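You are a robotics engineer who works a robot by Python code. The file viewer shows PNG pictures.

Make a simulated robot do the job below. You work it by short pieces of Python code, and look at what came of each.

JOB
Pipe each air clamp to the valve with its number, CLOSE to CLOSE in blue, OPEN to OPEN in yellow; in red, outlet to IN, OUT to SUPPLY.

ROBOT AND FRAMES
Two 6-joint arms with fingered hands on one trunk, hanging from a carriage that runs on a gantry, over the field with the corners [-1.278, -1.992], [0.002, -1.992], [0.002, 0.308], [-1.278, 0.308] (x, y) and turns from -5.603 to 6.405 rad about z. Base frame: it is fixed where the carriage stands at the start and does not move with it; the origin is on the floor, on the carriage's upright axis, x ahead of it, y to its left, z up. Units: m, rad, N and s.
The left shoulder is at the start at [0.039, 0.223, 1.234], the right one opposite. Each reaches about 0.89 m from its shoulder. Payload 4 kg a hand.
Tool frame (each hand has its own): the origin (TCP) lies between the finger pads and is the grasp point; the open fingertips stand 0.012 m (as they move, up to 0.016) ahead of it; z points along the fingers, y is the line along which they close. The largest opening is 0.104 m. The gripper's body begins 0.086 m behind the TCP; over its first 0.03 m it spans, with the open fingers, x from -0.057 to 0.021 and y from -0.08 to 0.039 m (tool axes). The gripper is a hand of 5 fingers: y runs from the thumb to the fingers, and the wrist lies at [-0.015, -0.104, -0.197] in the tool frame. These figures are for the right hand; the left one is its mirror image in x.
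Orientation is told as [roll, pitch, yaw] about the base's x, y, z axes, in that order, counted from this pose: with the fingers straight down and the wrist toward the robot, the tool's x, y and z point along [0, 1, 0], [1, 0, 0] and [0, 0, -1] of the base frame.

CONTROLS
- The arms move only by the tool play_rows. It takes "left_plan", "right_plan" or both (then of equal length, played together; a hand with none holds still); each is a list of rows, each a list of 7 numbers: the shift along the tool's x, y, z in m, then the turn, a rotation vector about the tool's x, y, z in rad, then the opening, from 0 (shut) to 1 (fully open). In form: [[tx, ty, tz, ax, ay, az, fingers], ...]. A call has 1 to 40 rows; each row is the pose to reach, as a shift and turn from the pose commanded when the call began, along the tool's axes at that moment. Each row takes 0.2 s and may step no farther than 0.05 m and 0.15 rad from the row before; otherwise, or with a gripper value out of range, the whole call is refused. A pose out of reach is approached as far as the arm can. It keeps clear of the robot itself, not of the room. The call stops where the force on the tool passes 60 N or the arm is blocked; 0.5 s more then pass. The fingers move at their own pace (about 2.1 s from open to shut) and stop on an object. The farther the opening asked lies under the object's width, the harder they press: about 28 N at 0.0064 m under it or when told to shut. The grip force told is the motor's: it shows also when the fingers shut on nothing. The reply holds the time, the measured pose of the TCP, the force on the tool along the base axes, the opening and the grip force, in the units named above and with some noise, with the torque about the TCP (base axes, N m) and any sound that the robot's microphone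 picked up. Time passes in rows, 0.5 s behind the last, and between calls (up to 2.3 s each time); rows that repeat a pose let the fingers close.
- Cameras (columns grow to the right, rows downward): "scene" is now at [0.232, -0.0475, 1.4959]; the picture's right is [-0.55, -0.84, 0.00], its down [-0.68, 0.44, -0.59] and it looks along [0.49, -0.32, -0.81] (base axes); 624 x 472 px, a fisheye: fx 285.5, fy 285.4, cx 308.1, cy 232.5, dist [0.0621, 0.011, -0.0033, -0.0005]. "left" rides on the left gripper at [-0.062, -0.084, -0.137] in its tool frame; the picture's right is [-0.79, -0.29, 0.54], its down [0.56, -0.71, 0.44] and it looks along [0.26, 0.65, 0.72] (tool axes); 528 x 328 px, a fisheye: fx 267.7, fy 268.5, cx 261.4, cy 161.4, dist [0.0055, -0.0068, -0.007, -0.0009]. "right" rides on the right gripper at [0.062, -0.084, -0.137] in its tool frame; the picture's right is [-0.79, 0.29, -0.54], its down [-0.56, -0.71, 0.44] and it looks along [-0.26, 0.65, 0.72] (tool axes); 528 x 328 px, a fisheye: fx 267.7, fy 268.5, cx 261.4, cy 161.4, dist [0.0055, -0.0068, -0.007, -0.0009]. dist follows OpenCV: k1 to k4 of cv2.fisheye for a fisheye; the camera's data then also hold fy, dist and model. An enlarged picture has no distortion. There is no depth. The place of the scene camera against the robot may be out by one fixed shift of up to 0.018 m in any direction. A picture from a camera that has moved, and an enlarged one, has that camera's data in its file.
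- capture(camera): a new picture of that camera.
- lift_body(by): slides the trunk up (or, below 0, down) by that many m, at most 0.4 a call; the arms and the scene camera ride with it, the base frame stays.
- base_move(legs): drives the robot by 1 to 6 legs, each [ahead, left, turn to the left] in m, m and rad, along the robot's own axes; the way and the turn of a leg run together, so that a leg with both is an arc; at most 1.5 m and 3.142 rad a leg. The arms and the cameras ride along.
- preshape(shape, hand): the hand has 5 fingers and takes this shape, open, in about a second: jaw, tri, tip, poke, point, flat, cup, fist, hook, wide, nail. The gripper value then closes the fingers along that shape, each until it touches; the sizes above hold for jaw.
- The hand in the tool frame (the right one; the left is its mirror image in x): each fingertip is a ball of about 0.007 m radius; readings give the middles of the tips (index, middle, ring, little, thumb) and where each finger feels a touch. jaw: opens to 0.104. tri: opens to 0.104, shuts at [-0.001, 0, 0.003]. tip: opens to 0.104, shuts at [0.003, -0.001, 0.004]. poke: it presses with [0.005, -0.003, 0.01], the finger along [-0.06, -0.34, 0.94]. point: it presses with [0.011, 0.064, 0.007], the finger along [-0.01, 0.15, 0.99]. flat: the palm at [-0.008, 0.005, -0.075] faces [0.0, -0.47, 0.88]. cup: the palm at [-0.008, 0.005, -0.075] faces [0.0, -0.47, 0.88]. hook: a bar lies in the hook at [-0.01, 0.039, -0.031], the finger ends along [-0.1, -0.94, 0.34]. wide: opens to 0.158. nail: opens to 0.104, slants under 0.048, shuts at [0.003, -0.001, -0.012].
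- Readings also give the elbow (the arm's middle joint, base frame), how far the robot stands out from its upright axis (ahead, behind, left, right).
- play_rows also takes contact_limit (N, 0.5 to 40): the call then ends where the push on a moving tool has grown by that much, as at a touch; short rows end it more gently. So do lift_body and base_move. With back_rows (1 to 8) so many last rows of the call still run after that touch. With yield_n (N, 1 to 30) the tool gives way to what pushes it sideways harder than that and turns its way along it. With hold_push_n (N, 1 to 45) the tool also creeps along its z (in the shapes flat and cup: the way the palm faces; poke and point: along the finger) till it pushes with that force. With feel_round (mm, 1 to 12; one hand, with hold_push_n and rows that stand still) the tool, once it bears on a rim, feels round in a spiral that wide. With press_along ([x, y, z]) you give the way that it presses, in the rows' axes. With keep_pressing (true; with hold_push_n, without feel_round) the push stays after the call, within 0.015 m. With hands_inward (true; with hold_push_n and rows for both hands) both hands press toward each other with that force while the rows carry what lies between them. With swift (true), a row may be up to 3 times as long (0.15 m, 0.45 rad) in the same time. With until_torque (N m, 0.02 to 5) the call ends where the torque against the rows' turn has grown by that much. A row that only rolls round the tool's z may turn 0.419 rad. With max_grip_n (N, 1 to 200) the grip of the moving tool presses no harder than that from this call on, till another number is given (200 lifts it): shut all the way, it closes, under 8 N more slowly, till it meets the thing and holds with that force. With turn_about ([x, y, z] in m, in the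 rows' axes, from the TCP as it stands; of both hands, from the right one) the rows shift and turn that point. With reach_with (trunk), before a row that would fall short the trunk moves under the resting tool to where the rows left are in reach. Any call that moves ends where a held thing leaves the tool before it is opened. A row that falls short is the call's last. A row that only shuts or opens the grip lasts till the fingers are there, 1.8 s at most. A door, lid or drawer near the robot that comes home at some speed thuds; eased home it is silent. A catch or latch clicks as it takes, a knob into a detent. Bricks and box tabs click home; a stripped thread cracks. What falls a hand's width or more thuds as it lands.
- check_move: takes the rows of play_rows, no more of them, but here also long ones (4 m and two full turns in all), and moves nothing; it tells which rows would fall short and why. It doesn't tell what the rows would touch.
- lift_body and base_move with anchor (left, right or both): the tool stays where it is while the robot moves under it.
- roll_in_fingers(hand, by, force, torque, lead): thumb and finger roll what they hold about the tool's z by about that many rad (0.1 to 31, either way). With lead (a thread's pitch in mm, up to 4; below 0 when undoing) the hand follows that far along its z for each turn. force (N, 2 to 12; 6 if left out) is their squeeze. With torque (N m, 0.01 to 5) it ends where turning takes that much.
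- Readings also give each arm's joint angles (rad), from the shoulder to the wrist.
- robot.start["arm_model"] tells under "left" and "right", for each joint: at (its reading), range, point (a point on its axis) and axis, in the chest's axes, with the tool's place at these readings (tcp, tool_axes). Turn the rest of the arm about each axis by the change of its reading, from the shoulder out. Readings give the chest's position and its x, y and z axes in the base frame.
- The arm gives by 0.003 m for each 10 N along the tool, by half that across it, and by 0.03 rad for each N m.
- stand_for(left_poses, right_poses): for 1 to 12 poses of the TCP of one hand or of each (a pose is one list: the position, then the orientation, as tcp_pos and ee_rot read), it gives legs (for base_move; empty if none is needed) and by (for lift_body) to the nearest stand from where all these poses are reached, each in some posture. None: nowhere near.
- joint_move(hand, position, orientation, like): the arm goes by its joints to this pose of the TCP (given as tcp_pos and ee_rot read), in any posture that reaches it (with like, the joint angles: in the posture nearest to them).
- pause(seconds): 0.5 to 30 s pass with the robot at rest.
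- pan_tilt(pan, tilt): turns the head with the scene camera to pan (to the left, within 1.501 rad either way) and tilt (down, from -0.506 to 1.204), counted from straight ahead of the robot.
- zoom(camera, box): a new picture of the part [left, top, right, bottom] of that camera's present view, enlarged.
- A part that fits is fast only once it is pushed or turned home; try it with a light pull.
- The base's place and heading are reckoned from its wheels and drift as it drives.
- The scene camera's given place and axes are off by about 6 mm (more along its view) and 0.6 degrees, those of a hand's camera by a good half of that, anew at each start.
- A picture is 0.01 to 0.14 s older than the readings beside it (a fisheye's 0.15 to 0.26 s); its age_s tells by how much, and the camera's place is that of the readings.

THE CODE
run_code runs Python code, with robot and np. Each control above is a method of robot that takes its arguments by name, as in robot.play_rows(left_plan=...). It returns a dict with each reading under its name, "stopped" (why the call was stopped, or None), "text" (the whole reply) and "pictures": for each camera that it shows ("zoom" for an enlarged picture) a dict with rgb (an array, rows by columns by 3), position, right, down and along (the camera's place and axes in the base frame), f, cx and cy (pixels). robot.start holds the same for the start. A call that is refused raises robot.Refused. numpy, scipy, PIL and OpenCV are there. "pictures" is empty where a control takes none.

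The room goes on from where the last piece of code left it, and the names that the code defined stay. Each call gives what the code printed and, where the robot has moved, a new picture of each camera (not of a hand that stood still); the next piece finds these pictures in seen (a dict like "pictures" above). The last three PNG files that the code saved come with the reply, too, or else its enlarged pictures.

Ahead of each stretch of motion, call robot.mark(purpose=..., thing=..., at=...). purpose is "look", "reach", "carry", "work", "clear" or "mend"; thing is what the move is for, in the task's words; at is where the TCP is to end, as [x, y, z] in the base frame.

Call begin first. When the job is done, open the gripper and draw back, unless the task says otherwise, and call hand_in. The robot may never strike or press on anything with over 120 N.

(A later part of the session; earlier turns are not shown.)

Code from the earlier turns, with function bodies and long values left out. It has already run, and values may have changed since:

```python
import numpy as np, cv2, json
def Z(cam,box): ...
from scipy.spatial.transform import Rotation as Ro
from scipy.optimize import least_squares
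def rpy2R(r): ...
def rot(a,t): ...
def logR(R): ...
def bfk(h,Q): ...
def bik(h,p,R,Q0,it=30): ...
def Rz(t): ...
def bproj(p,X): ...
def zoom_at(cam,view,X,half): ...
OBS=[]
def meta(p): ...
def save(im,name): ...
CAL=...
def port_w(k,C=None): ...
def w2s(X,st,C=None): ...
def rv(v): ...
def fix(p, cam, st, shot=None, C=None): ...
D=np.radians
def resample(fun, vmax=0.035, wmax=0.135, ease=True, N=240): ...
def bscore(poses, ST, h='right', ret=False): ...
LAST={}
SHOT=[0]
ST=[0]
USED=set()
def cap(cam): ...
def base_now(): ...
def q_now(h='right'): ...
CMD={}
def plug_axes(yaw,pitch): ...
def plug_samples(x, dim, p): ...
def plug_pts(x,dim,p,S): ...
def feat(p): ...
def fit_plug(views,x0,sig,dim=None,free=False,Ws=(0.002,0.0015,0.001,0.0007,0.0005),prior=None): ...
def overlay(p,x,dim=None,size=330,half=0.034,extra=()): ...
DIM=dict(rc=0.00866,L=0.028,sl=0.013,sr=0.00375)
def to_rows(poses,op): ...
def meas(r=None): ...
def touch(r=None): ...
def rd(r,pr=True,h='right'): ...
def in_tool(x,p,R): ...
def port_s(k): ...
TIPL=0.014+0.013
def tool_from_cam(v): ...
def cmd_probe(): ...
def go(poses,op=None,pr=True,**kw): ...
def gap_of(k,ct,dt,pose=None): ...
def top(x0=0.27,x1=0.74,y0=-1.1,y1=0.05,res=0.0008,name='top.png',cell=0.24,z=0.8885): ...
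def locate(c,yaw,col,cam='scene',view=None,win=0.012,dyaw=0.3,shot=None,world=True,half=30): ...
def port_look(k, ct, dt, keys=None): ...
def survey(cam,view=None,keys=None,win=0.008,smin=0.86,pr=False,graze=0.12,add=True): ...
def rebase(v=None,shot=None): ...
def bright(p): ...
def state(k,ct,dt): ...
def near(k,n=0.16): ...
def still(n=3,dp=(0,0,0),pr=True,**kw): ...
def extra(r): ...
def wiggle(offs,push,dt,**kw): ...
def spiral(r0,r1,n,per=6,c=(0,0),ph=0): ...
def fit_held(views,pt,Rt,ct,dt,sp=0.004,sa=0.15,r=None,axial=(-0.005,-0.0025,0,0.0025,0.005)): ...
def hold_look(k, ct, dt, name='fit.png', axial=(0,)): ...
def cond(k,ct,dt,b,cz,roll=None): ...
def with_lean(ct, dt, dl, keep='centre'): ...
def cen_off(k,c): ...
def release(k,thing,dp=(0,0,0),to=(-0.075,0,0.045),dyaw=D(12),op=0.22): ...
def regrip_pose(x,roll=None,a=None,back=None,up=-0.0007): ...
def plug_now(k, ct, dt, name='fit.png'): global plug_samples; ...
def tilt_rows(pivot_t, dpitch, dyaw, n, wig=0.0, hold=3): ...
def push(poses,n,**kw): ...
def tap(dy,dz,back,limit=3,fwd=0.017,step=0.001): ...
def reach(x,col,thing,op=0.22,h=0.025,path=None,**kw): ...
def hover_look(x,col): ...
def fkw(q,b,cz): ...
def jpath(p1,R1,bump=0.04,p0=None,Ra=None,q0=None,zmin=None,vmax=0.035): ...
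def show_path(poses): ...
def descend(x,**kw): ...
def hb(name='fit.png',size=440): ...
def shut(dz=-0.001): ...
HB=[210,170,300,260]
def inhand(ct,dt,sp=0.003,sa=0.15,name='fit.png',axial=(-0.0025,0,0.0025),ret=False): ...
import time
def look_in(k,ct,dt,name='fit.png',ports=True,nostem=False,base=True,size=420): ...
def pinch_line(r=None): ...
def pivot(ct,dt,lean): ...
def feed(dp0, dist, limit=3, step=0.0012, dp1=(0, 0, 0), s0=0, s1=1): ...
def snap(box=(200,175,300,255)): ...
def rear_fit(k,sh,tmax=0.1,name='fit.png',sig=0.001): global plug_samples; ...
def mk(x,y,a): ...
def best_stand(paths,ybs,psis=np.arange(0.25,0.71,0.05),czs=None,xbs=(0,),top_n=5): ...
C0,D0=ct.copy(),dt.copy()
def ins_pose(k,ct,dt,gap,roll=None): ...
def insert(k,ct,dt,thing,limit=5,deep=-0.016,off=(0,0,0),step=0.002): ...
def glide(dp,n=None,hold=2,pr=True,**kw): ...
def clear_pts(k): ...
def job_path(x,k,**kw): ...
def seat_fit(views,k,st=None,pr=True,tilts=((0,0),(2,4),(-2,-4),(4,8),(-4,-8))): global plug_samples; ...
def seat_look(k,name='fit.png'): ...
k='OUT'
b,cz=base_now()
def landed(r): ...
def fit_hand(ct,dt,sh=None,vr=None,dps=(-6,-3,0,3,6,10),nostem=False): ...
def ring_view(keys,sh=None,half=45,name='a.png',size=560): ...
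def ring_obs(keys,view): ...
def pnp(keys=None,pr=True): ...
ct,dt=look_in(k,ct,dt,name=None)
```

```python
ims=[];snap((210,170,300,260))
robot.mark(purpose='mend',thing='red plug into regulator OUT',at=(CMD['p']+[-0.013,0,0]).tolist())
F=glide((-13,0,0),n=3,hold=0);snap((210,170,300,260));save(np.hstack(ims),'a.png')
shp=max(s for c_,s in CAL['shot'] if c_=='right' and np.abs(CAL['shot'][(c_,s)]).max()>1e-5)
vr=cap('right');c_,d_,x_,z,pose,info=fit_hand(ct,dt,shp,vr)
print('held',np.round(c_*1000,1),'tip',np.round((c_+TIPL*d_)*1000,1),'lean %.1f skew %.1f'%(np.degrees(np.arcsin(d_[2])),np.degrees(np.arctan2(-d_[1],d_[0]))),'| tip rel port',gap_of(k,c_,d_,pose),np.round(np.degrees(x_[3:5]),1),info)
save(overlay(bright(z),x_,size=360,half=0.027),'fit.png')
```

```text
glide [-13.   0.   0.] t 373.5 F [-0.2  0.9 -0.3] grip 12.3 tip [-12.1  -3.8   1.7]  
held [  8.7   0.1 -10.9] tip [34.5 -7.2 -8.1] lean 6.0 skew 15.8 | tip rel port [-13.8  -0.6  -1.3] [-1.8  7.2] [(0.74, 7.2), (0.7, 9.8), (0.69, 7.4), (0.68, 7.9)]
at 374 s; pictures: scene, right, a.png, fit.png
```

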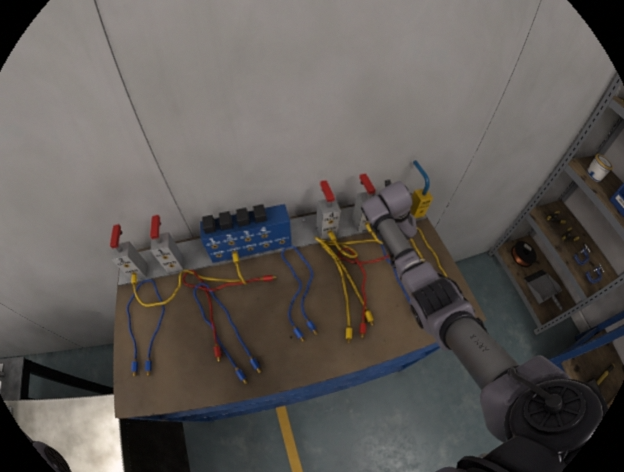

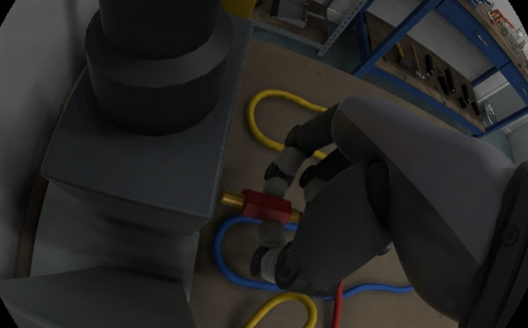

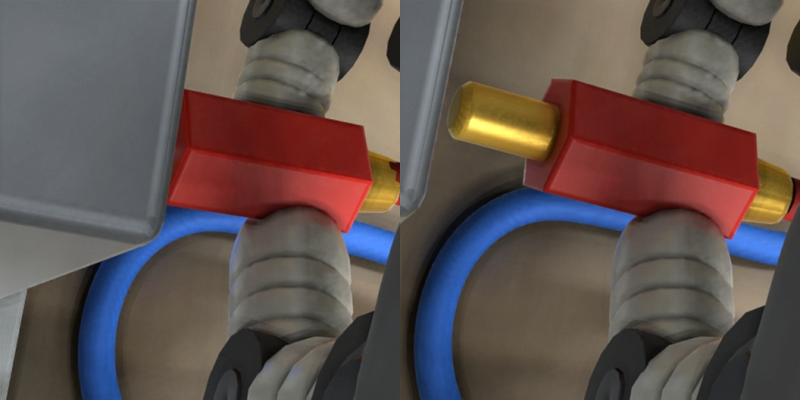

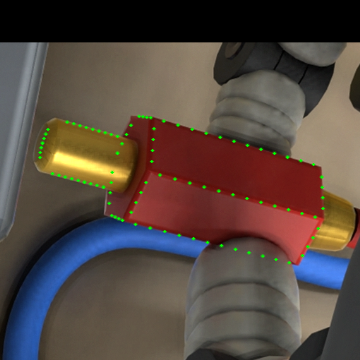

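```python
res=[];pt,Rt=pose
for dp in(0,2,4,6,8,10):
    for du in(-0.0007,0):
        x=x_+np.r_[z['right']*du+[0,0,0.001],0,D(dp),0]
        x,_,inl=fit_plug([z],x,np.r_[.003,.003,.003,.1,.002,.5],Ws=(0.001,0.0006))
        x,_,inl=fit_plug([z],x,np.r_[.005,.005,.005,.2,.2,.5],Ws=(0.0005,0.0003,0.0003));res.append((inl[0],x))
res.sort(key=lambda a:-a[0])
for i,x in res[:6]:
    c_,d_=in_tool(x,pt,Rt);print('%.2f'%i,np.round(c_*1000,1),np.round((c_+TIPL*d_)*1000,1),gap_of(k,c_,d_,pose),np.round(np.degrees(x[3:]),1))
save(overlay(bright(z),res[0][1],size=600,half=0.026),'fit.png')
print('camera, no shift',gap_of(k,*in_tool(res[0][1],pt,Rt),tool_from_cam(vr)),'reading',gap_of(k,*in_tool(res[0][1],pt,Rt)))
for s in range(SHOT[0]-14,SHOT[0]+1):
    if ('right',s) in CAL['shot']:print(s,np.round(CAL['shot'][('right',s)]*1000,1))
```

```text
0.75 [  9.1  -0.5 -11.7] [ 34.9  -8.5 -10.4] [-13.6   0.1   1.4] [-0.9 10.7 15. ]
0.73 [  9.   -0.3 -11.5] [ 34.8  -8.3 -10. ] [-13.7  -0.    0.9] [-1.  10.2 14.8]
0.72 [  9.1  -0.5 -11.6] [35.  -7.9 -9.1] [-13.4  -0.3  -0. ] [-1.8  8.  12.8]
0.71 [  9.   -0.3 -11.3] [34.8 -7.6 -8.7] [-13.5  -0.4  -0.6] [-1.8  7.6 12.8]
0.71 [  9.   -0.3 -11.4] [34.7 -8.2 -9.8] [-13.7  -0.1   0.7] [-1.1 10.1 14.6]
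0.70 [  8.8  -0.1 -11.1] [34.7 -7.5 -8.5] [-13.7  -0.4  -0.7] [-1.8  7.8 13.3]
camera, no shift [-12.9  -2.1   2.2] reading [-12.7  -4.2   2.7]
20 [-0.3  0.6 -0.2  0.8 -0.1 -1.5]
21 [-0.5 -0.7 -1.3  0.9 -0.9 -2.4]
22 [ 0.8 -0.9 -0.8  3.1 -0.3 -1.7]
23 [ 0.8 -0.9 -0.8  3.1 -0.3 -1.7]
25 [ 1.1 -0.7 -1.8  0.7  0.2 -0.8]
26 [0. 0. 0. 0. 0. 0.]
27 [-1.7  0.4 -1.   0.1 -0.8  0.2]
28 [ 0.8  1.2 -1.   1.6 -0.9 -2.7]
29 [ 0.6  1.1 -1.4  1.7 -0.5 -2.8]
30 [-1.6  0.5 -1.1  0.9 -0.6 -0.3]
31 [-1.5  0.3 -1.1  0.1 -0.8 -0.5]
32 [0. 0. 0. 0. 0. 0.]
33 [0. 0. 0. 0. 0. 0.]
34 [ 0.1  2.4  0.1 -0.4  0.  -0.2]
at 374 s; pictures: fit.png
```

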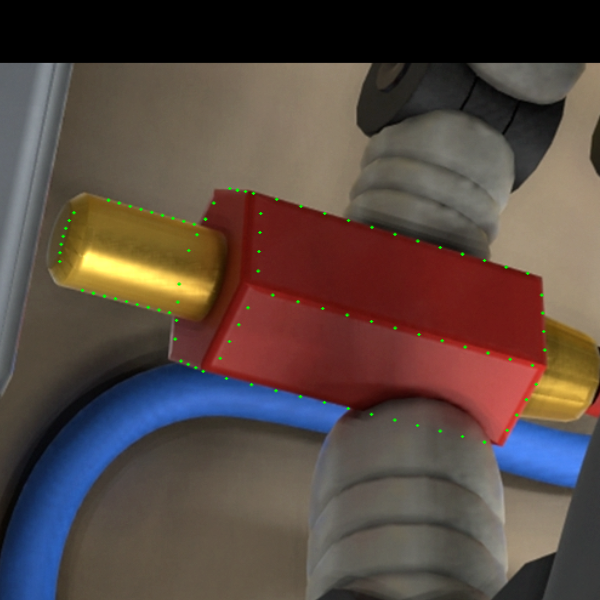

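```python
def edge_score(p,x):
    S=plug_samples(x,DIM,p);P,T=plug_pts(x,DIM,p,S);uv=bproj(p,P);t=bproj(p,P+T*1e-3)-uv;n=np.c_[-t[:,1],t[:,0]];n/=np.linalg.norm(n,axis=1)[:,None]+1e-12
    o=np.array([-2.2,2.2]);m=(uv[:,None]+o[None,:,None]*n[:,None]).astype(np.float32);F=cv2.remap(feat(p),m[...,0],m[...,1],cv2.INTER_LINEAR,borderMode=cv2.BORDER_REPLICATE)
    g=np.linalg.norm(F[:,1]-F[:,0],axis=1);w=S[:,4].copy();w[S[:,0]==1]*=2;w[S[:,0]==3]*=1.5
    return float((w*np.tanh(g/0.35)).sum()/w.sum())
def vary(x,p,dl,da):
    v=p['position']-x[:3];v/=np.linalg.norm(v);d=plug_axes(x[3],x[4])[0];ax=np.cross(d,v);ax/=np.linalg.norm(ax);d=rot(ax,da)@d
    return np.r_[x[:3]+v*dl,x[3]+(np.arctan2(d[1],d[0])-x[3]+np.pi)%(2*np.pi)-np.pi,np.arcsin(d[2]),x[5]]
def polish(z,x0,dls=(-0.002,0,0.002,0.004),das=(-5,0,5)):
    res=[]
    for dl in dls:
        for da in das:
            x=vary(x0,z,dl,D(da));x,_,_=fit_plug([z],x,np.r_[.0003,.0003,.00005,.02,.002,.3],Ws=(0.001,0.0006))
            x,_,inl=fit_plug([z],x,np.r_[.005,.005,.005,.2,.2,.5],Ws=(0.0005,0.0003,0.0003));res.append((edge_score(z,x),inl[0],x))
    res.sort(key=lambda a:-a[0]);return res
t0=time.time();res=polish(z,res[0][1]);print(time.time()-t0)
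for s,i,x in res[:8]:
    c_,d_=in_tool(x,pt,Rt);print('%.3f %.2f'%(s,i),np.round(c_*1000,1),np.round((c_+TIPL*d_)*1000,1),gap_of(k,c_,d_,pose),np.round(np.degrees(x[3:]),1))
save(overlay(bright(z),res[0][2],size=600,half=0.026),'fit.png')
```

```text
4.813490867614746
0.851 0.86 [  9.6  -1.  -12.3] [35.5 -7.7 -8.5] [-12.8  -0.5  -0.6] [-2.6  4.9 14. ]
0.851 0.87 [  9.6  -1.  -12.3] [35.5 -7.8 -8.6] [-12.8  -0.4  -0.5] [-2.5  5.  13.9]
0.850 0.86 [  9.6  -1.1 -12.4] [35.5 -7.9 -8.7] [-12.8  -0.4  -0.3] [-2.6  5.2 13.7]
0.836 0.82 [  9.6  -1.1 -12.2] [35.5 -7.7 -8.5] [-12.9  -0.5  -0.6] [-2.8  4.9 11.3]
0.818 0.67 [  8.8  -0.1 -11. ] [34.6 -7.3 -8.3] [-13.7  -0.5  -1. ] [-2.   7.4 13. ]
0.809 0.73 [  9.1  -0.5 -11.6] [35.  -7.9 -9.2] [-13.4  -0.3   0. ] [-1.9  8.  12.7]
0.806 0.66 [  8.7  -0.  -11. ] [34.6 -7.6 -8.8] [-13.8  -0.4  -0.4] [-1.5  8.7 13.6]
0.802 0.70 [  9.1  -0.4 -11.6] [ 34.8  -8.4 -10.2] [-13.7  -0.    1.1] [-1.1 10.4 14.5]
at 374 s; pictures: fit.png
```

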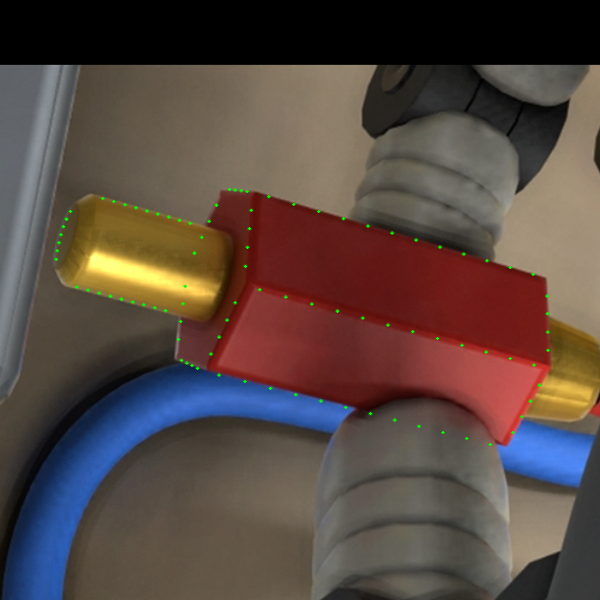

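```python
ct,dt=in_tool(res[0][2],pt,Rt)
def feed(dp0,dist,limit=4,step=0.002,**kw):
    pa=CMD['p'].copy();Rn=CMD['R'].copy();yw=port_s(k)[1];e=np.array([np.cos(yw),np.sin(yw),0]);A=np.arange(step,dist+1e-6,step)
    poses=[(pa+e*a+np.array(dp0)/1000*min(1,a/0.005),Rn) for a in A]
    r=go(poses,0.0,pr=False,contact_limit=limit,**kw);print('feed t',r['time'],(r['stopped'] or '')[:18],'of',len(poses),'F',r['right_ft_force'],'grip',r['right_grip_force'],'tip',gap_of(k,ct,dt),extra(r));return r
robot.mark(purpose='work',thing='red plug into regulator OUT',at=ins_pose(k,ct,dt,-0.008)[0].tolist())
r=feed((0,0.3,-1.4),0.026,limit=4,max_grip_n=13)
ims=[];snap((210,170,300,260));save(ims[0],'a.png')
```

```text
feed t 375.7 stopped in row 8 ( of 13 F [-3.1, 0.6, 0.3] grip 9.8 tip [ 0.1 -3.1 -1.5] []
at 376 s; pictures: scene, right, a.png
```

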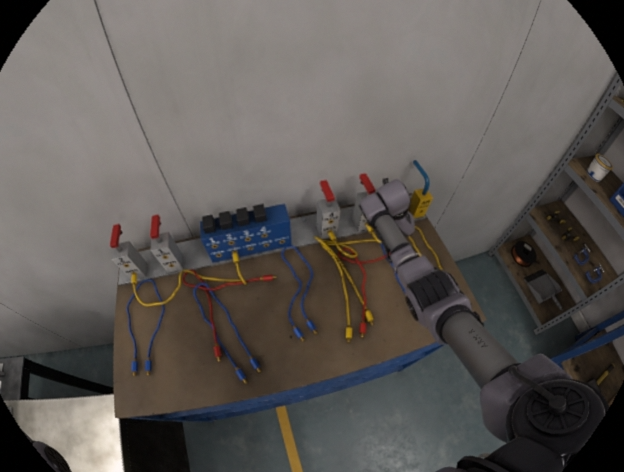

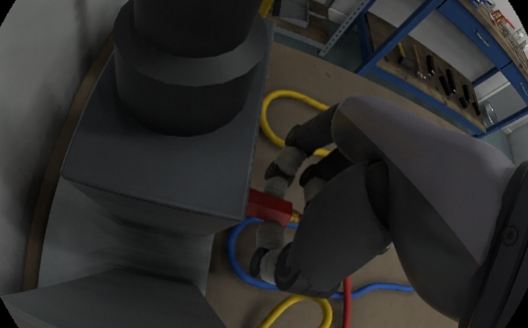

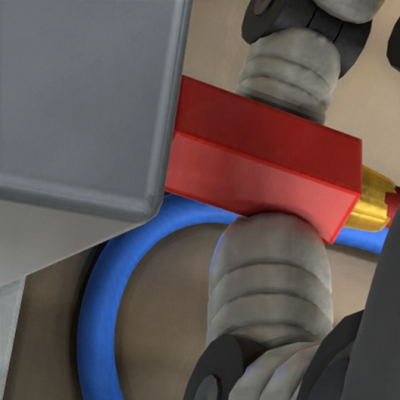

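```python
b,cz=base_now();qL=q_now('left');print(b,cz,qL,LAST['left_tcp_pos'],LAST['left_ee_rot'])
CL=np.array([-0.062,-0.084,-0.137]);RL=np.c_[[-0.79,-0.29,0.54],[0.56,-0.71,0.44],[0.26,0.65,0.72]]
def left_eval(p,R):
    # p,R in the base frame at this stand; pixel places of ports for the stands to come
    out=[]
    for dps,dy in((0,-0.42),(0,-0.15),(0.2,-0.3),(0.2,-0.1),(-0.04,-0.45)):
        Rr=Rz(dps);o=np.r_[b[:2],0];pc=Rr@(p+R@CL-o)+o;d=(Rr@R@RL).T@(np.array([0.711,b[1]+dy,0.94])-pc);th=np.arctan2(np.hypot(*d[:2]),d[2]);out.append(np.array([261,161])+268*th*d[:2]/np.hypot(*d[:2]))
    return np.array(out)
R0=np.c_[[-1,0,0],[0,0,-1],[0,-1,0.]];cands=[];rng=np.random.default_rng(0);Rb=Rz(-b[2]);o=np.array([b[0],b[1],cz])
Ps=[];Rs=[]
while len(Ps)<3000:
    R=rv(rng.normal(0,0.45,3))@R0;cam=np.array([rng.uniform(0.56,0.65),b[1]+rng.uniform(0.2,0.33),rng.uniform(1.12,1.24)]);p=cam-R@CL
    uv=left_eval(p,R)
    if uv[:,0].min()>320 and uv[:,0].max()<490 and uv[:,1].min()>35 and uv[:,1].max()<290 and p[1]>b[1]+0.13 and p[2]>1.11 and p[0]<0.68:Ps.append(p);Rs.append(R)
Ps=np.array(Ps);Rs=np.array(Rs);q,ok,m=bik('left',(Ps-o)@Rb.T,Rb@Rs,np.tile(qL,(len(Ps),1)),it=60)
cam=Ps+Rs@CL;good=np.nonzero(ok&(m>0.15))[0];print(len(good))
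sc=cam[:,0]-0.35*(cam[:,2]-1.12)-0.2*(cam[:,1]-b[1])-0.01*np.abs(q-qL).sum(1)
for i in good[np.argsort(-sc[good])][:6]:print(i,'cam',np.round(cam[i],3),'tcp',np.round(Ps[i],3),'z',np.round(Rs[i][:,2],2),'q',np.round(q[i],2),'m %.2f'%m[i],np.round(left_eval(Ps[i],Rs[i])).tolist())
save(cap('left')['rgb'],'a.png')
```

```text
[-0.0172 -0.5004  0.315 ] 1.3911 [ 0.986  0.461  1.662  0.478 -1.991  0.044] [0.4161, 0.0874, 1.3083] [0.0, 0.0, 0.316]
226
2866 cam [ 0.645 -0.22   1.185] tcp [ 0.586 -0.366  1.115] z [ 0.03 -1.    0.09] q [ 1.   -0.19  0.72  0.93 -1.79  1.66] m 0.21 [[379.0, 181.0], [363.0, 132.0], [357.0, 197.0], [357.0, 162.0], [384.0, 178.0]]
1728 cam [ 0.642 -0.206  1.164] tcp [ 0.592 -0.364  1.115] z [ 0.14 -0.97  0.18] q [ 0.98 -0.16  0.72  1.04 -1.75  1.78] m 0.24 [[358.0, 173.0], [351.0, 128.0], [334.0, 186.0], [340.0, 154.0], [364.0, 171.0]]
2655 cam [ 0.645 -0.208  1.171] tcp [ 0.578 -0.361  1.127] z [-0.01 -0.97  0.25] q [ 1.11 -0.14  0.45  1.11 -1.78  1.53] m 0.23 [[369.0, 140.0], [354.0, 95.0], [347.0, 156.0], [347.0, 123.0], [374.0, 137.0]]
1882 cam [ 0.647 -0.213  1.195] tcp [ 0.596 -0.356  1.114] z [ 0.09 -1.    0.  ] q [ 0.99 -0.2   0.79  0.84 -1.78  1.72] m 0.20 [[376.0, 207.0], [362.0, 158.0], [353.0, 223.0], [354.0, 188.0], [381.0, 204.0]]
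1549 cam [ 0.648 -0.207  1.189] tcp [ 0.574 -0.346  1.119] z [-0.04 -1.    0.06] q [ 1.11 -0.16  0.54  0.92 -1.85  1.6 ] m 0.16 [[403.0, 177.0], [389.0, 129.0], [382.0, 192.0], [382.0, 158.0], [409.0, 173.0]]
1979 cam [ 0.649 -0.245  1.213] tcp [ 0.573 -0.361  1.112] z [-0.24 -0.97 -0.05] q [ 1.22 -0.21  0.32  0.8  -1.73  1.18] m 0.19 [[422.0, 159.0], [385.0, 113.0], [406.0, 183.0], [391.0, 146.0], [426.0, 154.0]]
at 376 s; pictures: a.png
```

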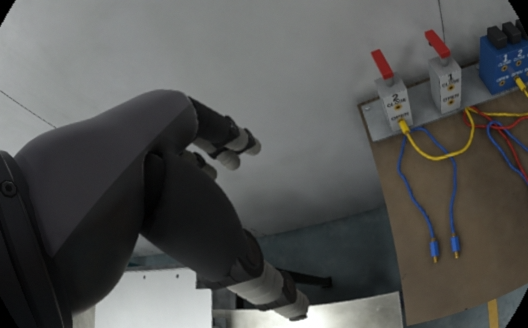

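```python
i=1882;pT=Ps[i]+[-0.022,0.008,0.008];RT=Rs[i]
q1,ok,m1=bik('left',((pT-o)@Rb.T)[None],(Rb@RT)[None],q[i][None],it=40);q1=q1[0];print(ok,m1,np.round(q1,2),np.round(left_eval(pT,RT)).tolist())
pL,RLn=np.array(LAST['left_tcp_pos']),rpy2R(LAST['left_ee_rot'])
def fl(s):
    pc,Rc,_,_=bfk('left',np.array([qL+(q1-qL)*s]));return Rz(b[2])@pc[0]+o,Rz(b[2])@Rc[0]
PL=resample(fl,0.04,0.135,N=40);show_path(PL)
rowsL=[[float(a) for a in np.r_[RLn.T@(p-pL),Ro.from_matrix(RLn.T@R).as_rotvec(),1.0]] for p,R in PL]
pa=CMD['p'].copy();Rn=CMD['R'].copy();PR=[(pa+[-0.006*min(1,(j+1)/3),0,0],Rn) for j in range(len(PL))];rowsR=to_rows(PR,0.0)
t=robot.check_move(left_plan=rowsL,right_plan=rowsR)['text'];print(len(PL),t[:300])
if t.startswith('every row is in reach'):
    robot.mark(purpose='look',thing='ports and plug tip, from the side with the left hand camera',at=pT.tolist())
    r=rd(robot.play_rows(left_plan=rowsL,right_plan=rowsR,max_grip_n=200));CMD['p']=PR[-1][0].copy();print(r['left_tcp_pos'],r['left_joint angles'])
    vl=cap('left');z=zoom_at('left',vl,port_s(k)[0]+[-0.012,0,0.004],20);save(cv2.resize(np.clip(bright(z)['rgb']*1.3,0,255).astype(np.uint8),(600,600),interpolation=cv2.INTER_CUBIC),'a.png')
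```

```text
[ True] [0.1253] [ 0.88 -0.19  1.02  0.86 -1.88  1.81] [[381.0, 202.0], [370.0, 152.0], [359.0, 217.0], [362.0, 181.0], [387.0, 199.0]]
[[0.423, 0.079, 1.302], [0.454, 0.04, 1.272], [0.485, -0.009, 1.242], [0.512, -0.06, 1.216], [0.534, -0.114, 1.192], [0.551, -0.17, 1.172], [0.564, -0.227, 1.153], [0.572, -0.285, 1.137], [0.574, -0.337, 1.124]]
18 left hand would fall short: row 14, 15, 16, 17, 18 (row 14: the arm is stretched; short by 0.006 m and 0.017 rad; the last pose is in reach with the trunk moved by -0.3 m; with reach_with the robot looks for a place from which the rows are in reach)
left fingertips at the last pose, as now bent (bas
at 376 s; pictures: scene
```

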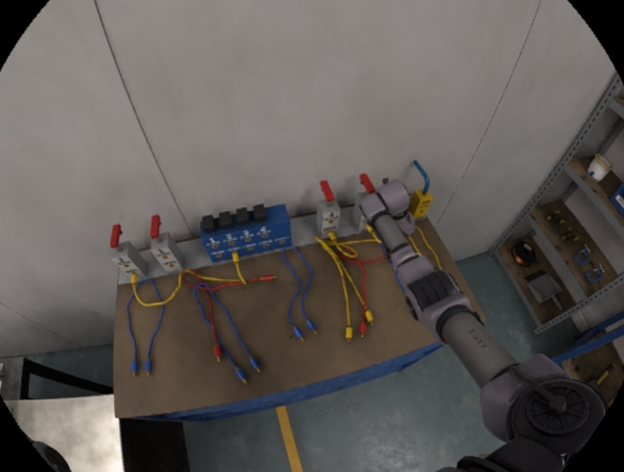

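```python
Ps=[];Rs=[]
while len(Ps)<5000:
    R=rv(rng.normal(0,0.45,3))@R0;cam=np.array([rng.uniform(0.57,0.64),b[1]+rng.uniform(0.25,0.42),rng.uniform(1.14,1.26)]);p=cam-R@CL
    uv=left_eval(p,R)
    if uv[:,0].min()>300 and uv[:,0].max()<490 and uv[:,1].min()>30 and uv[:,1].max()<290 and p[1]>b[1]+0.14 and p[2]>1.11 and p[0]<0.68:Ps.append(p);Rs.append(R)
Ps=np.array(Ps);Rs=np.array(Rs);q,ok,m=bik('left',(Ps-o)@Rb.T,Rb@Rs,np.tile(qL,(len(Ps),1)),it=60)
cam=Ps+Rs@CL;good=np.nonzero(ok&(m>0.15)&(q[:,1]>-0.08))[0];print(len(good))
sc=0.5*cam[:,0]-0.35*(cam[:,2]-1.12)-0.25*(cam[:,1]-b[1])-0.01*np.abs(q-qL).sum(1);okc=[]
for i in good[np.argsort(-sc[good])][:10]:
    q1=q[i];PL=resample(fl,0.04,0.135,N=40);rowsL=[[float(a) for a in np.r_[RLn.T@(p-pL),Ro.from_matrix(RLn.T@R).as_rotvec(),1.0]] for p,R in PL];t=robot.check_move(left_plan=rowsL)['text']
    print(i,'cam',np.round(cam[i],3),'tcp',np.round(Ps[i],3),'q',np.round(q[i],2),np.round(left_eval(Ps[i],Rs[i]))[[0,3]].tolist(),t[:90].split('\n')[0])
    if t.startswith('every'):okc.append((i,rowsL))
```

```text
398
4556 cam [ 0.634 -0.17   1.158] tcp [ 0.572 -0.328  1.131] q [ 1.07 -0.08  0.52  1.21 -1.83  1.64] [[361.0, 134.0], [344.0, 118.0]] left hand would fall short: row 15, 16, 17, 18, 19, 20 (row 15: the arm is stretched; shor
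1432 cam [ 0.607 -0.189  1.143] tcp [ 0.543 -0.349  1.135] q [ 0.93 -0.07  0.64  1.44 -1.83  1.38] [[322.0, 78.0], [302.0, 66.0]] left hand would fall short: row 13, 14, 15, 16, 17, 18, 19 (row 13: the arm is stretched; 
2316 cam [ 0.629 -0.146  1.144] tcp [ 0.595 -0.312  1.111] q [ 0.95 -0.08  0.78  1.11 -1.77  2.06] [[339.0, 189.0], [329.0, 171.0]] left hand would fall short: row 16, 17, 18, 19, 20, 21 (row 16: the arm is stretched; shor
3694 cam [ 0.615 -0.164  1.141] tcp [ 0.559 -0.326  1.13 ] q [ 0.92 -0.05  0.76  1.33 -1.85  1.79] [[354.0, 120.0], [340.0, 104.0]] left hand would fall short: row 15, 16, 17, 18, 19, 20, 21 (row 15: the arm is stretched; 
2189 cam [ 0.618 -0.164  1.147] tcp [ 0.567 -0.328  1.139] q [ 0.95 -0.05  0.66  1.41 -1.78  1.55] [[321.0, 104.0], [303.0, 91.0]] left hand would fall short: row 14, 15, 16, 17, 18, 19, 20 (row 14: the arm is stretched; 
480 cam [ 0.638 -0.138  1.155] tcp [ 0.594 -0.299  1.111] q [ 1.07 -0.06  0.55  1.07 -1.76  1.81] [[352.0, 192.0], [339.0, 175.0]] left hand would fall short: row 16, 17, 18, 19, 20 (row 16: the arm is stretched; short by
2677 cam [ 0.625 -0.165  1.168] tcp [ 0.561 -0.318  1.12 ] q [ 1.02 -0.06  0.61  1.16 -1.84  1.47] [[368.0, 139.0], [349.0, 126.0]] left hand would fall short: row 14, 15, 16, 17, 18 (row 14: the arm is stretched; short by
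4697 cam [ 0.632 -0.151  1.162] tcp [ 0.583 -0.312  1.123] q [ 1.06 -0.05  0.53  1.2  -1.76  1.53] [[345.0, 152.0], [328.0, 138.0]] left hand would fall short: row 14, 15, 16, 17, 18, 19 (row 14: the arm is stretched; shor
1373 cam [ 0.609 -0.161  1.141] tcp [ 0.559 -0.323  1.111] q [ 0.86 -0.06  0.85  1.25 -1.82  1.72] [[353.0, 145.0], [339.0, 130.0]] left hand would fall short: row 14, 15, 16, 17, 18, 19, 20 (row 14: the arm is stretched; 
3822 cam [ 0.629 -0.161  1.172] tcp [ 0.588 -0.324  1.133] q [ 1.   -0.06  0.62  1.26 -1.7   1.42] [[321.0, 144.0], [301.0, 132.0]] left hand would fall short: row 14, 15, 16, 17, 18, 19 (row 14: the arm is stretched; shor
at 376 s; pictures: scene
```

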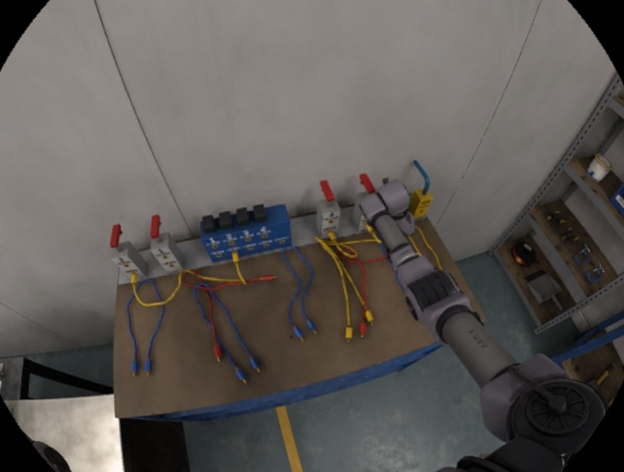

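```python
print(t);print('expected tips',np.round(PL[-1][0]+np.array(LAST['left_fingertips'])@PL[-1][1].T,3).tolist())
print('fk now',fl(0)[0],pL,np.round(logR(fl(0)[1]@RLn.T),3))
print(robot.start['arm_model']['left']['range'])
pc,Rc,P,W=bfk('left',np.array([q1]));print(np.round(P[0],3),np.linalg.norm(P[0][4]-P[0][1]))
pc,Rc,P,W=bfk('right',np.array([[0.66,0.21,0.56,-0.45,-1.32,2.45]]));print(np.linalg.norm(P[0][4]-P[0][1]))
```

```text
left hand would fall short: row 14, 15, 16, 17, 18, 19 (row 14: the arm is stretched; short by 0.018 m and 0.087 rad; no clear posture reaches the last pose from here; with reach_with the robot looks for a place from which the rows are in reach)
left fingertips at the last pose, as now bent (base frame): [[0.647, 0.11, 0.837], [0.645, 0.131, 0.84], [0.643, 0.151, 0.848], [0.644, 0.17, 0.871], [0.541, 0.095, 0.884]]
expected tips [[0.609, -0.344, 1.082], [0.589, -0.349, 1.079], [0.568, -0.346, 1.073], [0.543, -0.331, 1.067], [0.577, -0.306, 1.188]]
fk now [0.4156 0.087  1.3086] [0.4161 0.0874 1.3083] [ 1.526 -0.776 -1.21 ]
[[-1.15192, 2.96706], [-0.40143, 2.56563], [0.0, 0.0], [0.03491, 2.51327], [-2.86234, 2.86234], [-2.00713, 2.00713], [-3.00197, 3.00197]]
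[[ 0.04   0.152  0.   ]
 [ 0.04   0.223  0.   ]
 [ 0.345  0.201 -0.16 ]
 [ 0.445  0.195 -0.185]
 [ 0.659  0.201 -0.234]
 [ 0.65   0.149 -0.249]] 0.6620836679931661
0.6394947485444713
at 376 s; pictures: none, as the robot has not moved
```

```python
import types,dis,builtins
used={}
def gl(co):
    s={i.argval for i in dis.get_instructions(co) if i.opname=='LOAD_GLOBAL'}
    for c in co.co_consts:
        if isinstance(c,types.CodeType):s|=gl(c)
    return s
for n,f in list(globals().items()):
    if isinstance(f,types.FunctionType) and f.__code__.co_filename.startswith('code'):
        for g in gl(f.__code__):
            if g in globals() and not callable(globals()[g]) and not isinstance(globals()[g],types.ModuleType):used.setdefault(g,[]).append(n)
print({g:v[:3] for g,v in used.items()})
```

```text
{'robot': ['Z', 'zoom_at', 'mosaic'], 'R0': ['rpy2R', 'R2rpy'], 'ARM': ['fk', 'ik', 'ik_all'], 'czs': ['show_map'], 'dys': ['show_map', 'row'], 'seeds': ['show_map'], 'SZ': ['zoom_at', 'mosaic'], 'COL': ['port_w', 'bundle', 'survey'], 'CAL': ['port_w', 'w2s', 's2w'], 'STANDS': ['w2s', 's2w', 'fix'], 'OBS': ['bundle', 'survey', 'relocate'], 'TOBS': ['bundle'], 'TIE': ['bundle'], 'ST': ['bundle', 'new_stand', 'survey'], 'sd_': ['row', 'track', 'bscore'], 'RP': ['demo'], 'H': ['demo', 'pinchR', 'cond'], 'RI': ['demo', 'ins_pose', 'regrip_pose'], 'A_': ['demo'], 'LAST': ['rd', 'base_now', 'q_now'], 'IDX': ['rd', 'q_now'], 'SHOT': ['survey'], 'USED': ['survey', 'release', 'ring_obs'], 'b': ['Tw', 'left_eval', 'fl'], 'cz': ['Tw'], 'DIM': ['fit_plug', 'overlay', 'edge_score'], 'CMD': ['to_rows', 'play', 'line'], 'OP': ['play', 'check', 'cmd_probe'], 'PIC': ['play'], 'GR': ['grasp_pose', 'nominal', 'regrip_pose'], 'PIT': ['ins_pose'], 'TIPL': ['ins_pose', 'gap_of', 'look_in'],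 'CT': ['logcam', 'tool_from_cam'], 'pt': ['tl'], 'Rt': ['tl', 'hit_tool'], 'ARC': ['body_move'], 'D0': ['job_path'], 'C0': ['job_path'], 'ims': ['snap'], 'HB': ['inhand', 'fit_hand', 'rear_fit'], 'dt': ['feed', 'glide', 'clear_pts'], 'k': ['feed', 'glide'], 'ct': ['feed', 'glide', 'clear_pts'], 'RL': ['left_eval'], 'CL': ['left_eval'], 'qL': ['fl'], 'o': ['fl'], 'q1': ['fl']}
at 376 s; pictures: none, as the robot has not moved
```

```python
RLH=R0.copy();R0=np.array([[0,1,0],[1,0,0],[0,0,-1.]]);RLn=rpy2R(LAST['left_ee_rot']);print(np.round(logR(fl(0)[1]@RLn.T),3),np.round(logR(meas()[1]@CMD['R'].T),3))
i=1373;pT=Ps[i]+[0.008,-0.012,0.012];RT=Rs[i]
qq,ok,m1=bik('left',((pT-o)@Rb.T)[None],(Rb@RT)[None],q[i][None],it=40);q1=qq[0];print(ok,m1,np.round(q1,2),'cam',pT+RT@CL,np.round(left_eval(pT,RT)).tolist())
PL=resample(fl,0.04,0.135,N=40);show_path(PL)
rowsL=[[float(a) for a in np.r_[RLn.T@(p-pL),Ro.from_matrix(RLn.T@R).as_rotvec(),1.0]] for p,R in PL]
pa=CMD['p'].copy();Rn=CMD['R'].copy();PR=[(pa+[-0.006*min(1,(j+1)/3),0,0],Rn) for j in range(len(PL))];rowsR=to_rows(PR,0.0)
t=robot.check_move(left_plan=rowsL,right_plan=rowsR)['text'];print(len(PL),t[:330])
if t.startswith('every row is in reach'):
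    robot.mark(purpose='look',thing='ports and plug tip, from the side with the left hand camera',at=pT.tolist())
    r=rd(robot.play_rows(left_plan=rowsL,right_plan=rowsR,max_grip_n=200));CMD['p']=PR[-1][0].copy();print(r['left_tcp_pos'],r['left_joint angles'])
    vl=cap('left');z=zoom_at('left',vl,port_s(k)[0]+[-0.012,0,0.004],20);save(cv2.resize(np.clip(bright(z)['rgb']*1.3,0,255).astype(np.uint8),(600,600),interpolation=cv2.INTER_CUBIC),'a.png')
```

```text
[ 0.001 -0.001 -0.002] [0. 0. 0.]
[ True] [0.2009] [ 0.88 -0.08  0.86  1.23 -1.81  1.75] cam [ 0.6168 -0.1731  1.1533] [[349.0, 141.0], [343.0, 100.0], [327.0, 155.0], [333.0, 125.0], [354.0, 138.0]]
[[0.423, 0.079, 1.301], [0.453, 0.042, 1.27], [0.482, -0.003, 1.239], [0.505, -0.051, 1.212], [0.525, -0.099, 1.19], [0.54, -0.147, 1.172], [0.551, -0.195, 1.157], [0.559, -0.242, 1.144], [0.564, -0.287, 1.133], [0.567, -0.327, 1.125]]
20 every row is in reach
left fingertips at the last pose, as now bent (base frame): [[0.576, -0.357, 1.068], [0.555, -0.36, 1.069], [0.534, -0.358, 1.069], [0.508, -0.342, 1.069], [0.569, -0.318, 1.179]]
right fingertips at the last pose, as now bent (base frame): [[0.675, -0.911, 0.92], [0.651, -0.906, 0.963], [0.635, -0.9, 0.968
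t 380.1 stop None | tcp [ 0.6742 -0.8993  0.9092] F [0.4, -0.9, 0.1] w 0.0077 g 12.6 q [ 0.64  0.44  0.78 -0.06 -1.46  1.98] cz 1.3911
    right_touch: [[0.0069, 0.006, -0.0124], -, -, -, [0.0026, -0.0084, -0.0132]]
[0.567, -0.3347, 1.1232] [0.869, -0.08, 0.0, 0.874, 1.241, -1.81, 1.758]
at 380 s; pictures: scene, right, left, a.png
```

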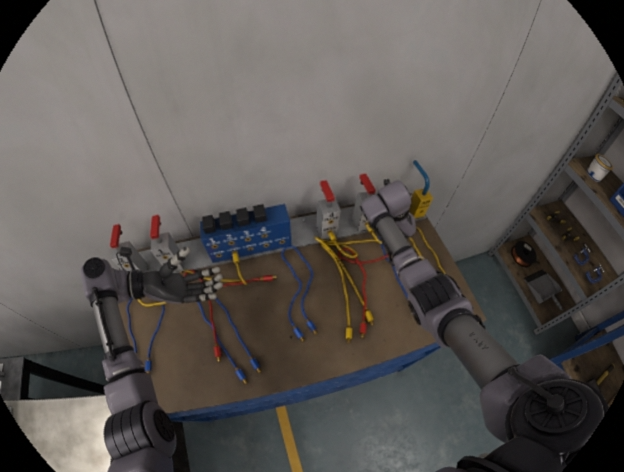

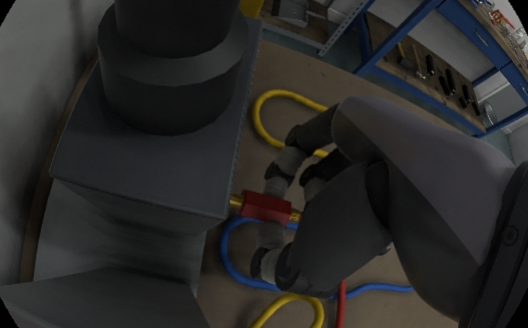

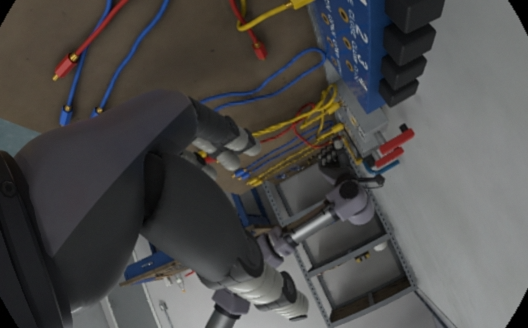

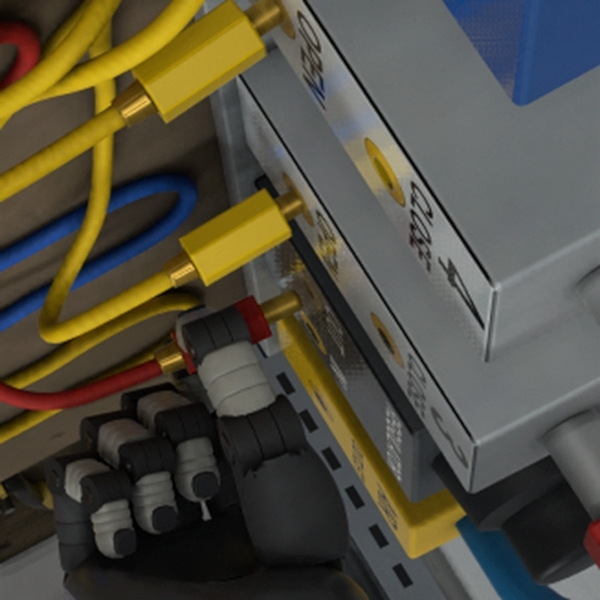

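```python
def side_img(k,half=0.024,size=640,cx=-0.008):
    # upright picture on the plane y = port's y (x to the left, z up), from the left hand's camera
    st=ST[0];vl=fix(cap('left'),'left',st);X,yw=port_s(k);n=np.linalg.norm(X-vl['position'])
    z=fix(zoom_at('left',vl,X+[cx,0,0],int(max(16,half*1.5/n*268))),'left',st);g=np.linspace(half,-half,size)
    P=X+np.stack(np.broadcast_arrays(g[None,:]+cx,0*g[None,:],g[:,None]),-1);uv=bproj(z,P.reshape(-1,3)).reshape(size,size,2).astype(np.float32)
    im=cv2.remap(z['rgb'],uv[...,0],uv[...,1],cv2.INTER_CUBIC);return im,z,(lambda x,zz:(size/2-(x-cx)/half*size/2,size/2-zz/half*size/2))
def side(k,ct=None,dt=None,name='a.png',size=560,half=0.022):
    im,z,f=side_img(k,half,size);im=np.clip(im*(200/np.percentile(im,97)),0,255).astype(np.uint8);X,yw=port_s(k)
    def mark(P,c):
        d=P-z['position'];Q=z['position']+d*(X[1]-z['position'][1])/d[1]-X;u,v=f(Q[0],Q[2]);cv2.drawMarker(im,(int(u),int(v)),c,cv2.MARKER_CROSS,9,1)
    for a in(-1,0,1):mark(X+[0,0,0.009*a],(255,0,255))
    if ct is not None:mark(CMD['p']+CMD['R']@(ct+TIPL*dt),(0,255,0))
    d=X-z['position'];print('side view: px/mm %.1f'%(size/2/half/1000),'1 mm to the left (+y) looks like dx %.2f dz %.2f'%(-d[0]/d[1],-d[2]/d[1]))
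    save(im,name);return z
print('left' in CAL,CAL.get('left'));z=side(k,ct,dt)
```

```text
True [ 0.0009 -0.0003  0.0011 -0.0018  0.0032 -0.001 ]
side view: px/mm 12.7 1 mm to the left (+y) looks like dx 0.13 dz -0.32
at 380 s; pictures: a.png
```

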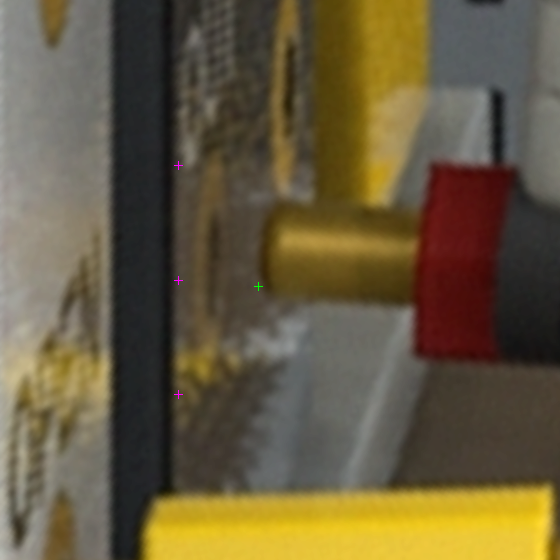

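```python
vr=cap('right');pose=tool_from_cam(fix(vr,'right',ST[0],shp,dict(CAL,right=np.zeros(6))));pt,Rt=pose;z=fix(Z('right',HB),'right',ST[0],shp)
c=pt+Rt@ct;d=Rt@dt;x0=np.r_[c,np.arctan2(d[1],d[0]),np.arcsin(d[2]),D(14)]
x0,_,inl=fit_plug([z],x0,np.r_[.003,.003,.003,.15,.05,.3],Ws=(0.002,0.001,0.0005));res=polish(z,x0,dls=(-0.0015,0,0.0015))
for s,i,x in res[:4]:
    c_,d_=in_tool(x,pt,Rt);print('%.3f %.2f'%(s,i),np.round(c_*1000,1),np.round((c_+TIPL*d_)*1000,1),gap_of(k,c_,d_,pose),np.round(np.degrees(x[3:]),1))
c_,d_=in_tool(res[0][2],pt,Rt);print('camera, no shift',gap_of(k,c_,d_,tool_from_cam(vr)),'reading',gap_of(k,c_,d_),'aim',gap_of(k,c_,d_,(CMD['p'],CMD['R'])))
save(overlay(bright(z),res[0][2],size=420,half=0.026),'fit.png')
```

```text
0.655 0.72 [  9.4  -1.2 -12.1] [35.2 -8.1 -7.9] [-4.6  0.  -1.3] [-2.1  4.1 15.2]
0.653 0.70 [  9.4  -1.1 -12. ] [35.2 -8.  -7.8] [-4.6  0.  -1.4] [-2.1  4.1 15.5]
0.652 0.71 [  9.3  -1.1 -11.9] [35.1 -7.9 -7.8] [-4.7 -0.  -1.5] [-2.1  4.2 15.5]
0.651 0.70 [  9.6  -1.6 -12.4] [35.4 -7.6 -6.9] [-4.3 -0.3 -2.4] [-3.2  0.9 14.4]
camera, no shift [-3.9 -2.2 -0.5] reading [-4.8 -3.6 -0.8] aim [-6.  -2.6 -2. ]
at 380 s; pictures: fit.png
```

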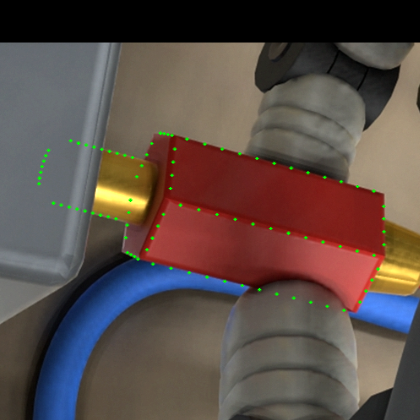

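```python
ct,dt=c_,d_
robot.mark(purpose='work',thing='red plug into regulator OUT',at=ins_pose(k,ct,dt,-0.008)[0].tolist())
r=feed((0,0.6,0),0.020,limit=4,max_grip_n=18)
z=side(k,size=420)
```

```text
feed t 382.4 stopped in row 8 ( of 10 F [-2.3, 0.7, 0.9] grip 15.3 tip [ 4.  -3.  -2.4] []
side view: px/mm 9.5 1 mm to the left (+y) looks like dx 0.13 dz -0.31
at 382 s; pictures: scene, right, a.png
```

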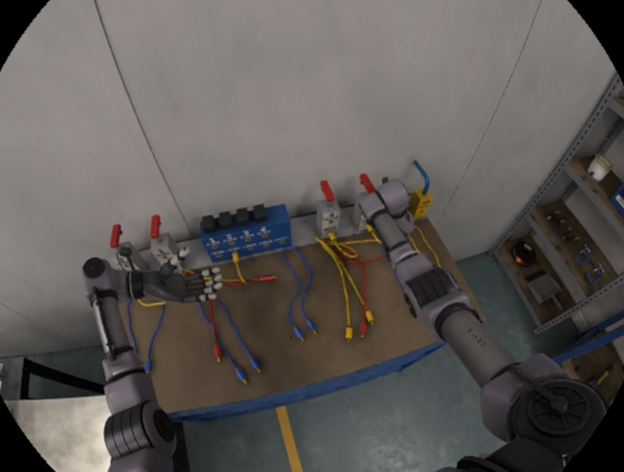

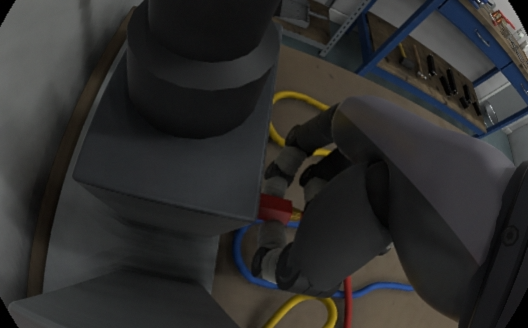

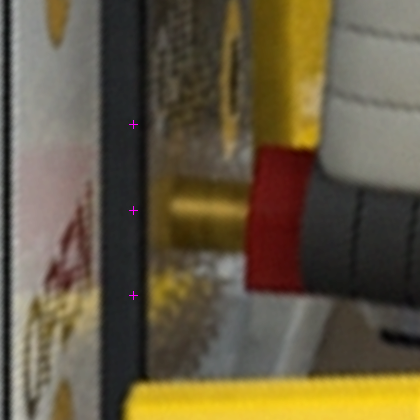

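```python
F=glide((6,0.2,0.8),max_grip_n=200)
if F[0]>-7.5:F=glide((2.5,0.3*F[1],0.3*F[2]))
z=side(k,size=420)
```

```text
glide [6.  0.2 0.8] t 383.7 F [-5.97 -0.95 -1.38] grip 27.9 tip [ 7.  -2.7 -3. ]  
glide [ 2.5 -0.3 -0.4] t 384.6 F [-10.59   0.93   0.77] grip 27.9 tip [ 7.3 -3.2 -4.1]  
side view: px/mm 9.5 1 mm to the left (+y) looks like dx 0.14 dz -0.31
at 385 s; pictures: scene, right, a.png
```

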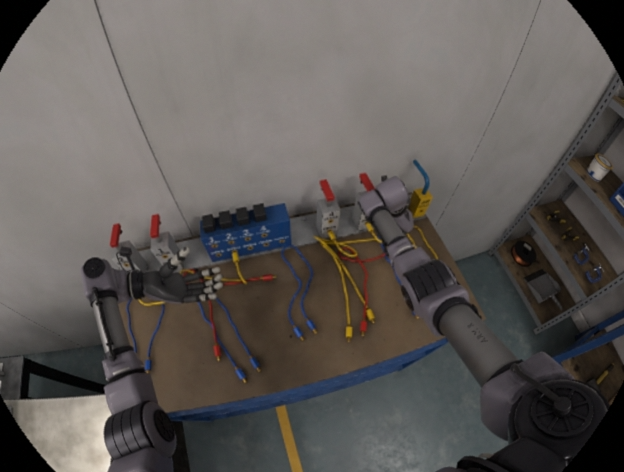

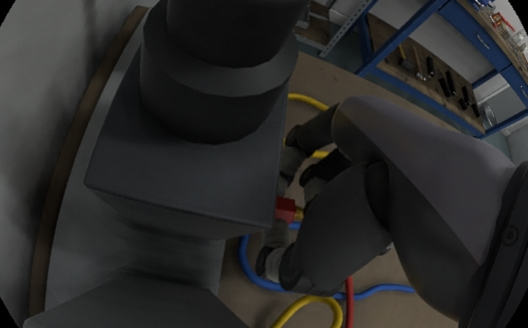

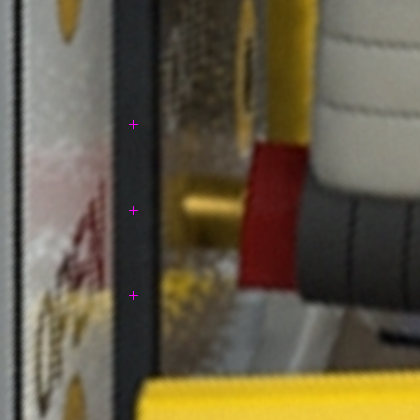

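```python
def pull_release(k,thing,F,kx=1.6,to=(-0.075,0,0.045),dyaw=D(12)):
    robot.mark(purpose='work',thing=thing+': light pull',at=(CMD['p']+[-0.008,0,0]).tolist())
    F=glide(((F[0]-2.7)/kx,0,-0.3),n=3)
    if F[0]<1.6:F=glide((-(2.7-F[0])/kx,0,0))
    if F[0]<1.6:print('DOES NOT HOLD');return False
    release(k,thing,dp=(F[0]/kx/1000,0,0),to=to,dyaw=dyaw);return True
if pull_release(k,'red plug in regulator OUT',F,kx=1.8):xs=seat_look(k)
```

```text
glide [-7.4  0.  -0.3] t 386.1 F [0.29 0.16 0.39] grip 12.6 tip [ 5.5 -2.9 -2.5]  
glide [-1.3  0.   0. ] t 387.2 F [1.78 1.29 0.67] grip 25.5 tip [ 6.5 -2.8 -1.9]  
t 390.3 stop None | tcp [ 0.6101 -0.8986  0.9538] F [-0.6, -0.1, 0.3] w 0.0234 g 0.0 q [ 0.28  0.57  1.42  0.14 -1.7   1.89] cz 1.3898
   off aim mm [1.3 0.2 1.1] mrad [-5.6  5.2  3.9]
seat OUT gap mm 6.6 yz [-0.8 -1.4] | inl,yaw,pitch [(0.98, 2.0, 2.4), (0.9, 2.7, 5.6), (0.74, 0.6, -0.5)]
at 390 s; pictures: scene, right, fit.png
```

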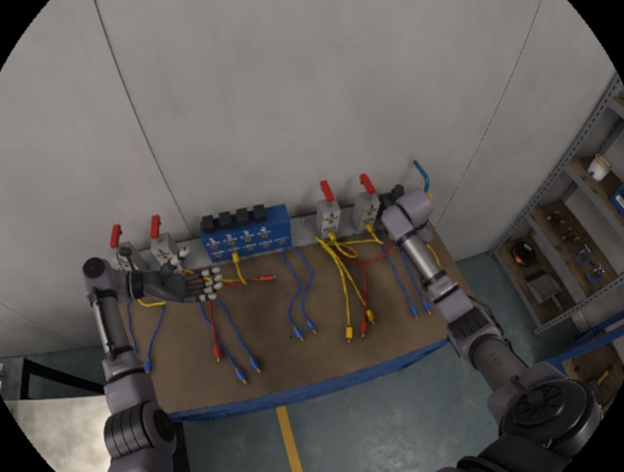

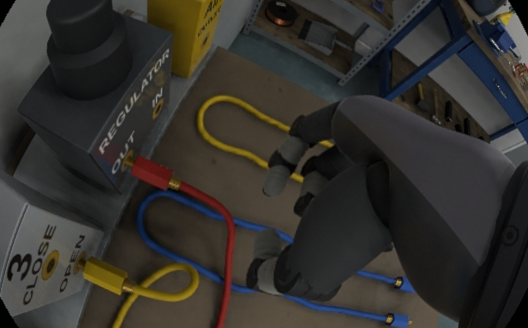

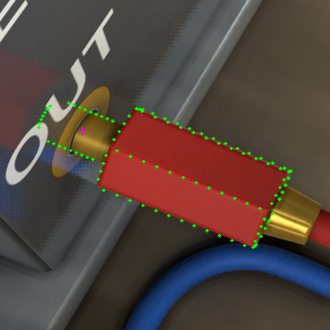

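```python
top(0.27,0.74,-0.95,-0.35,res=0.0007,name='top.png')
view=cap('scene');P={}
for nm,c,a,col in(('YB-L',(0.352,-0.615),170,'y'),('RB-L',(0.357,-0.66),180,'r'),('YC-L',(0.39,-0.70),200,'y')):
    x,z=locate(np.array(c),D(a),col,view=view,win=0.02,dyaw=0.4);x[3]%=2*np.pi;P[nm]=x
```

```text
plug scene [ 0.3612 -0.6349  0.8883] yaw 159.1 pitch 0.0 inl 0.07 score 0.01
plug scene [ 0.3759 -0.6474  0.8883] yaw 183.0 pitch 0.0 inl 0.22 score 0.00
plug scene [ 0.4024 -0.6851  0.8883] yaw 182.4 pitch -0.2 inl 0.37 score 0.37
at 390 s; pictures: top.png
```

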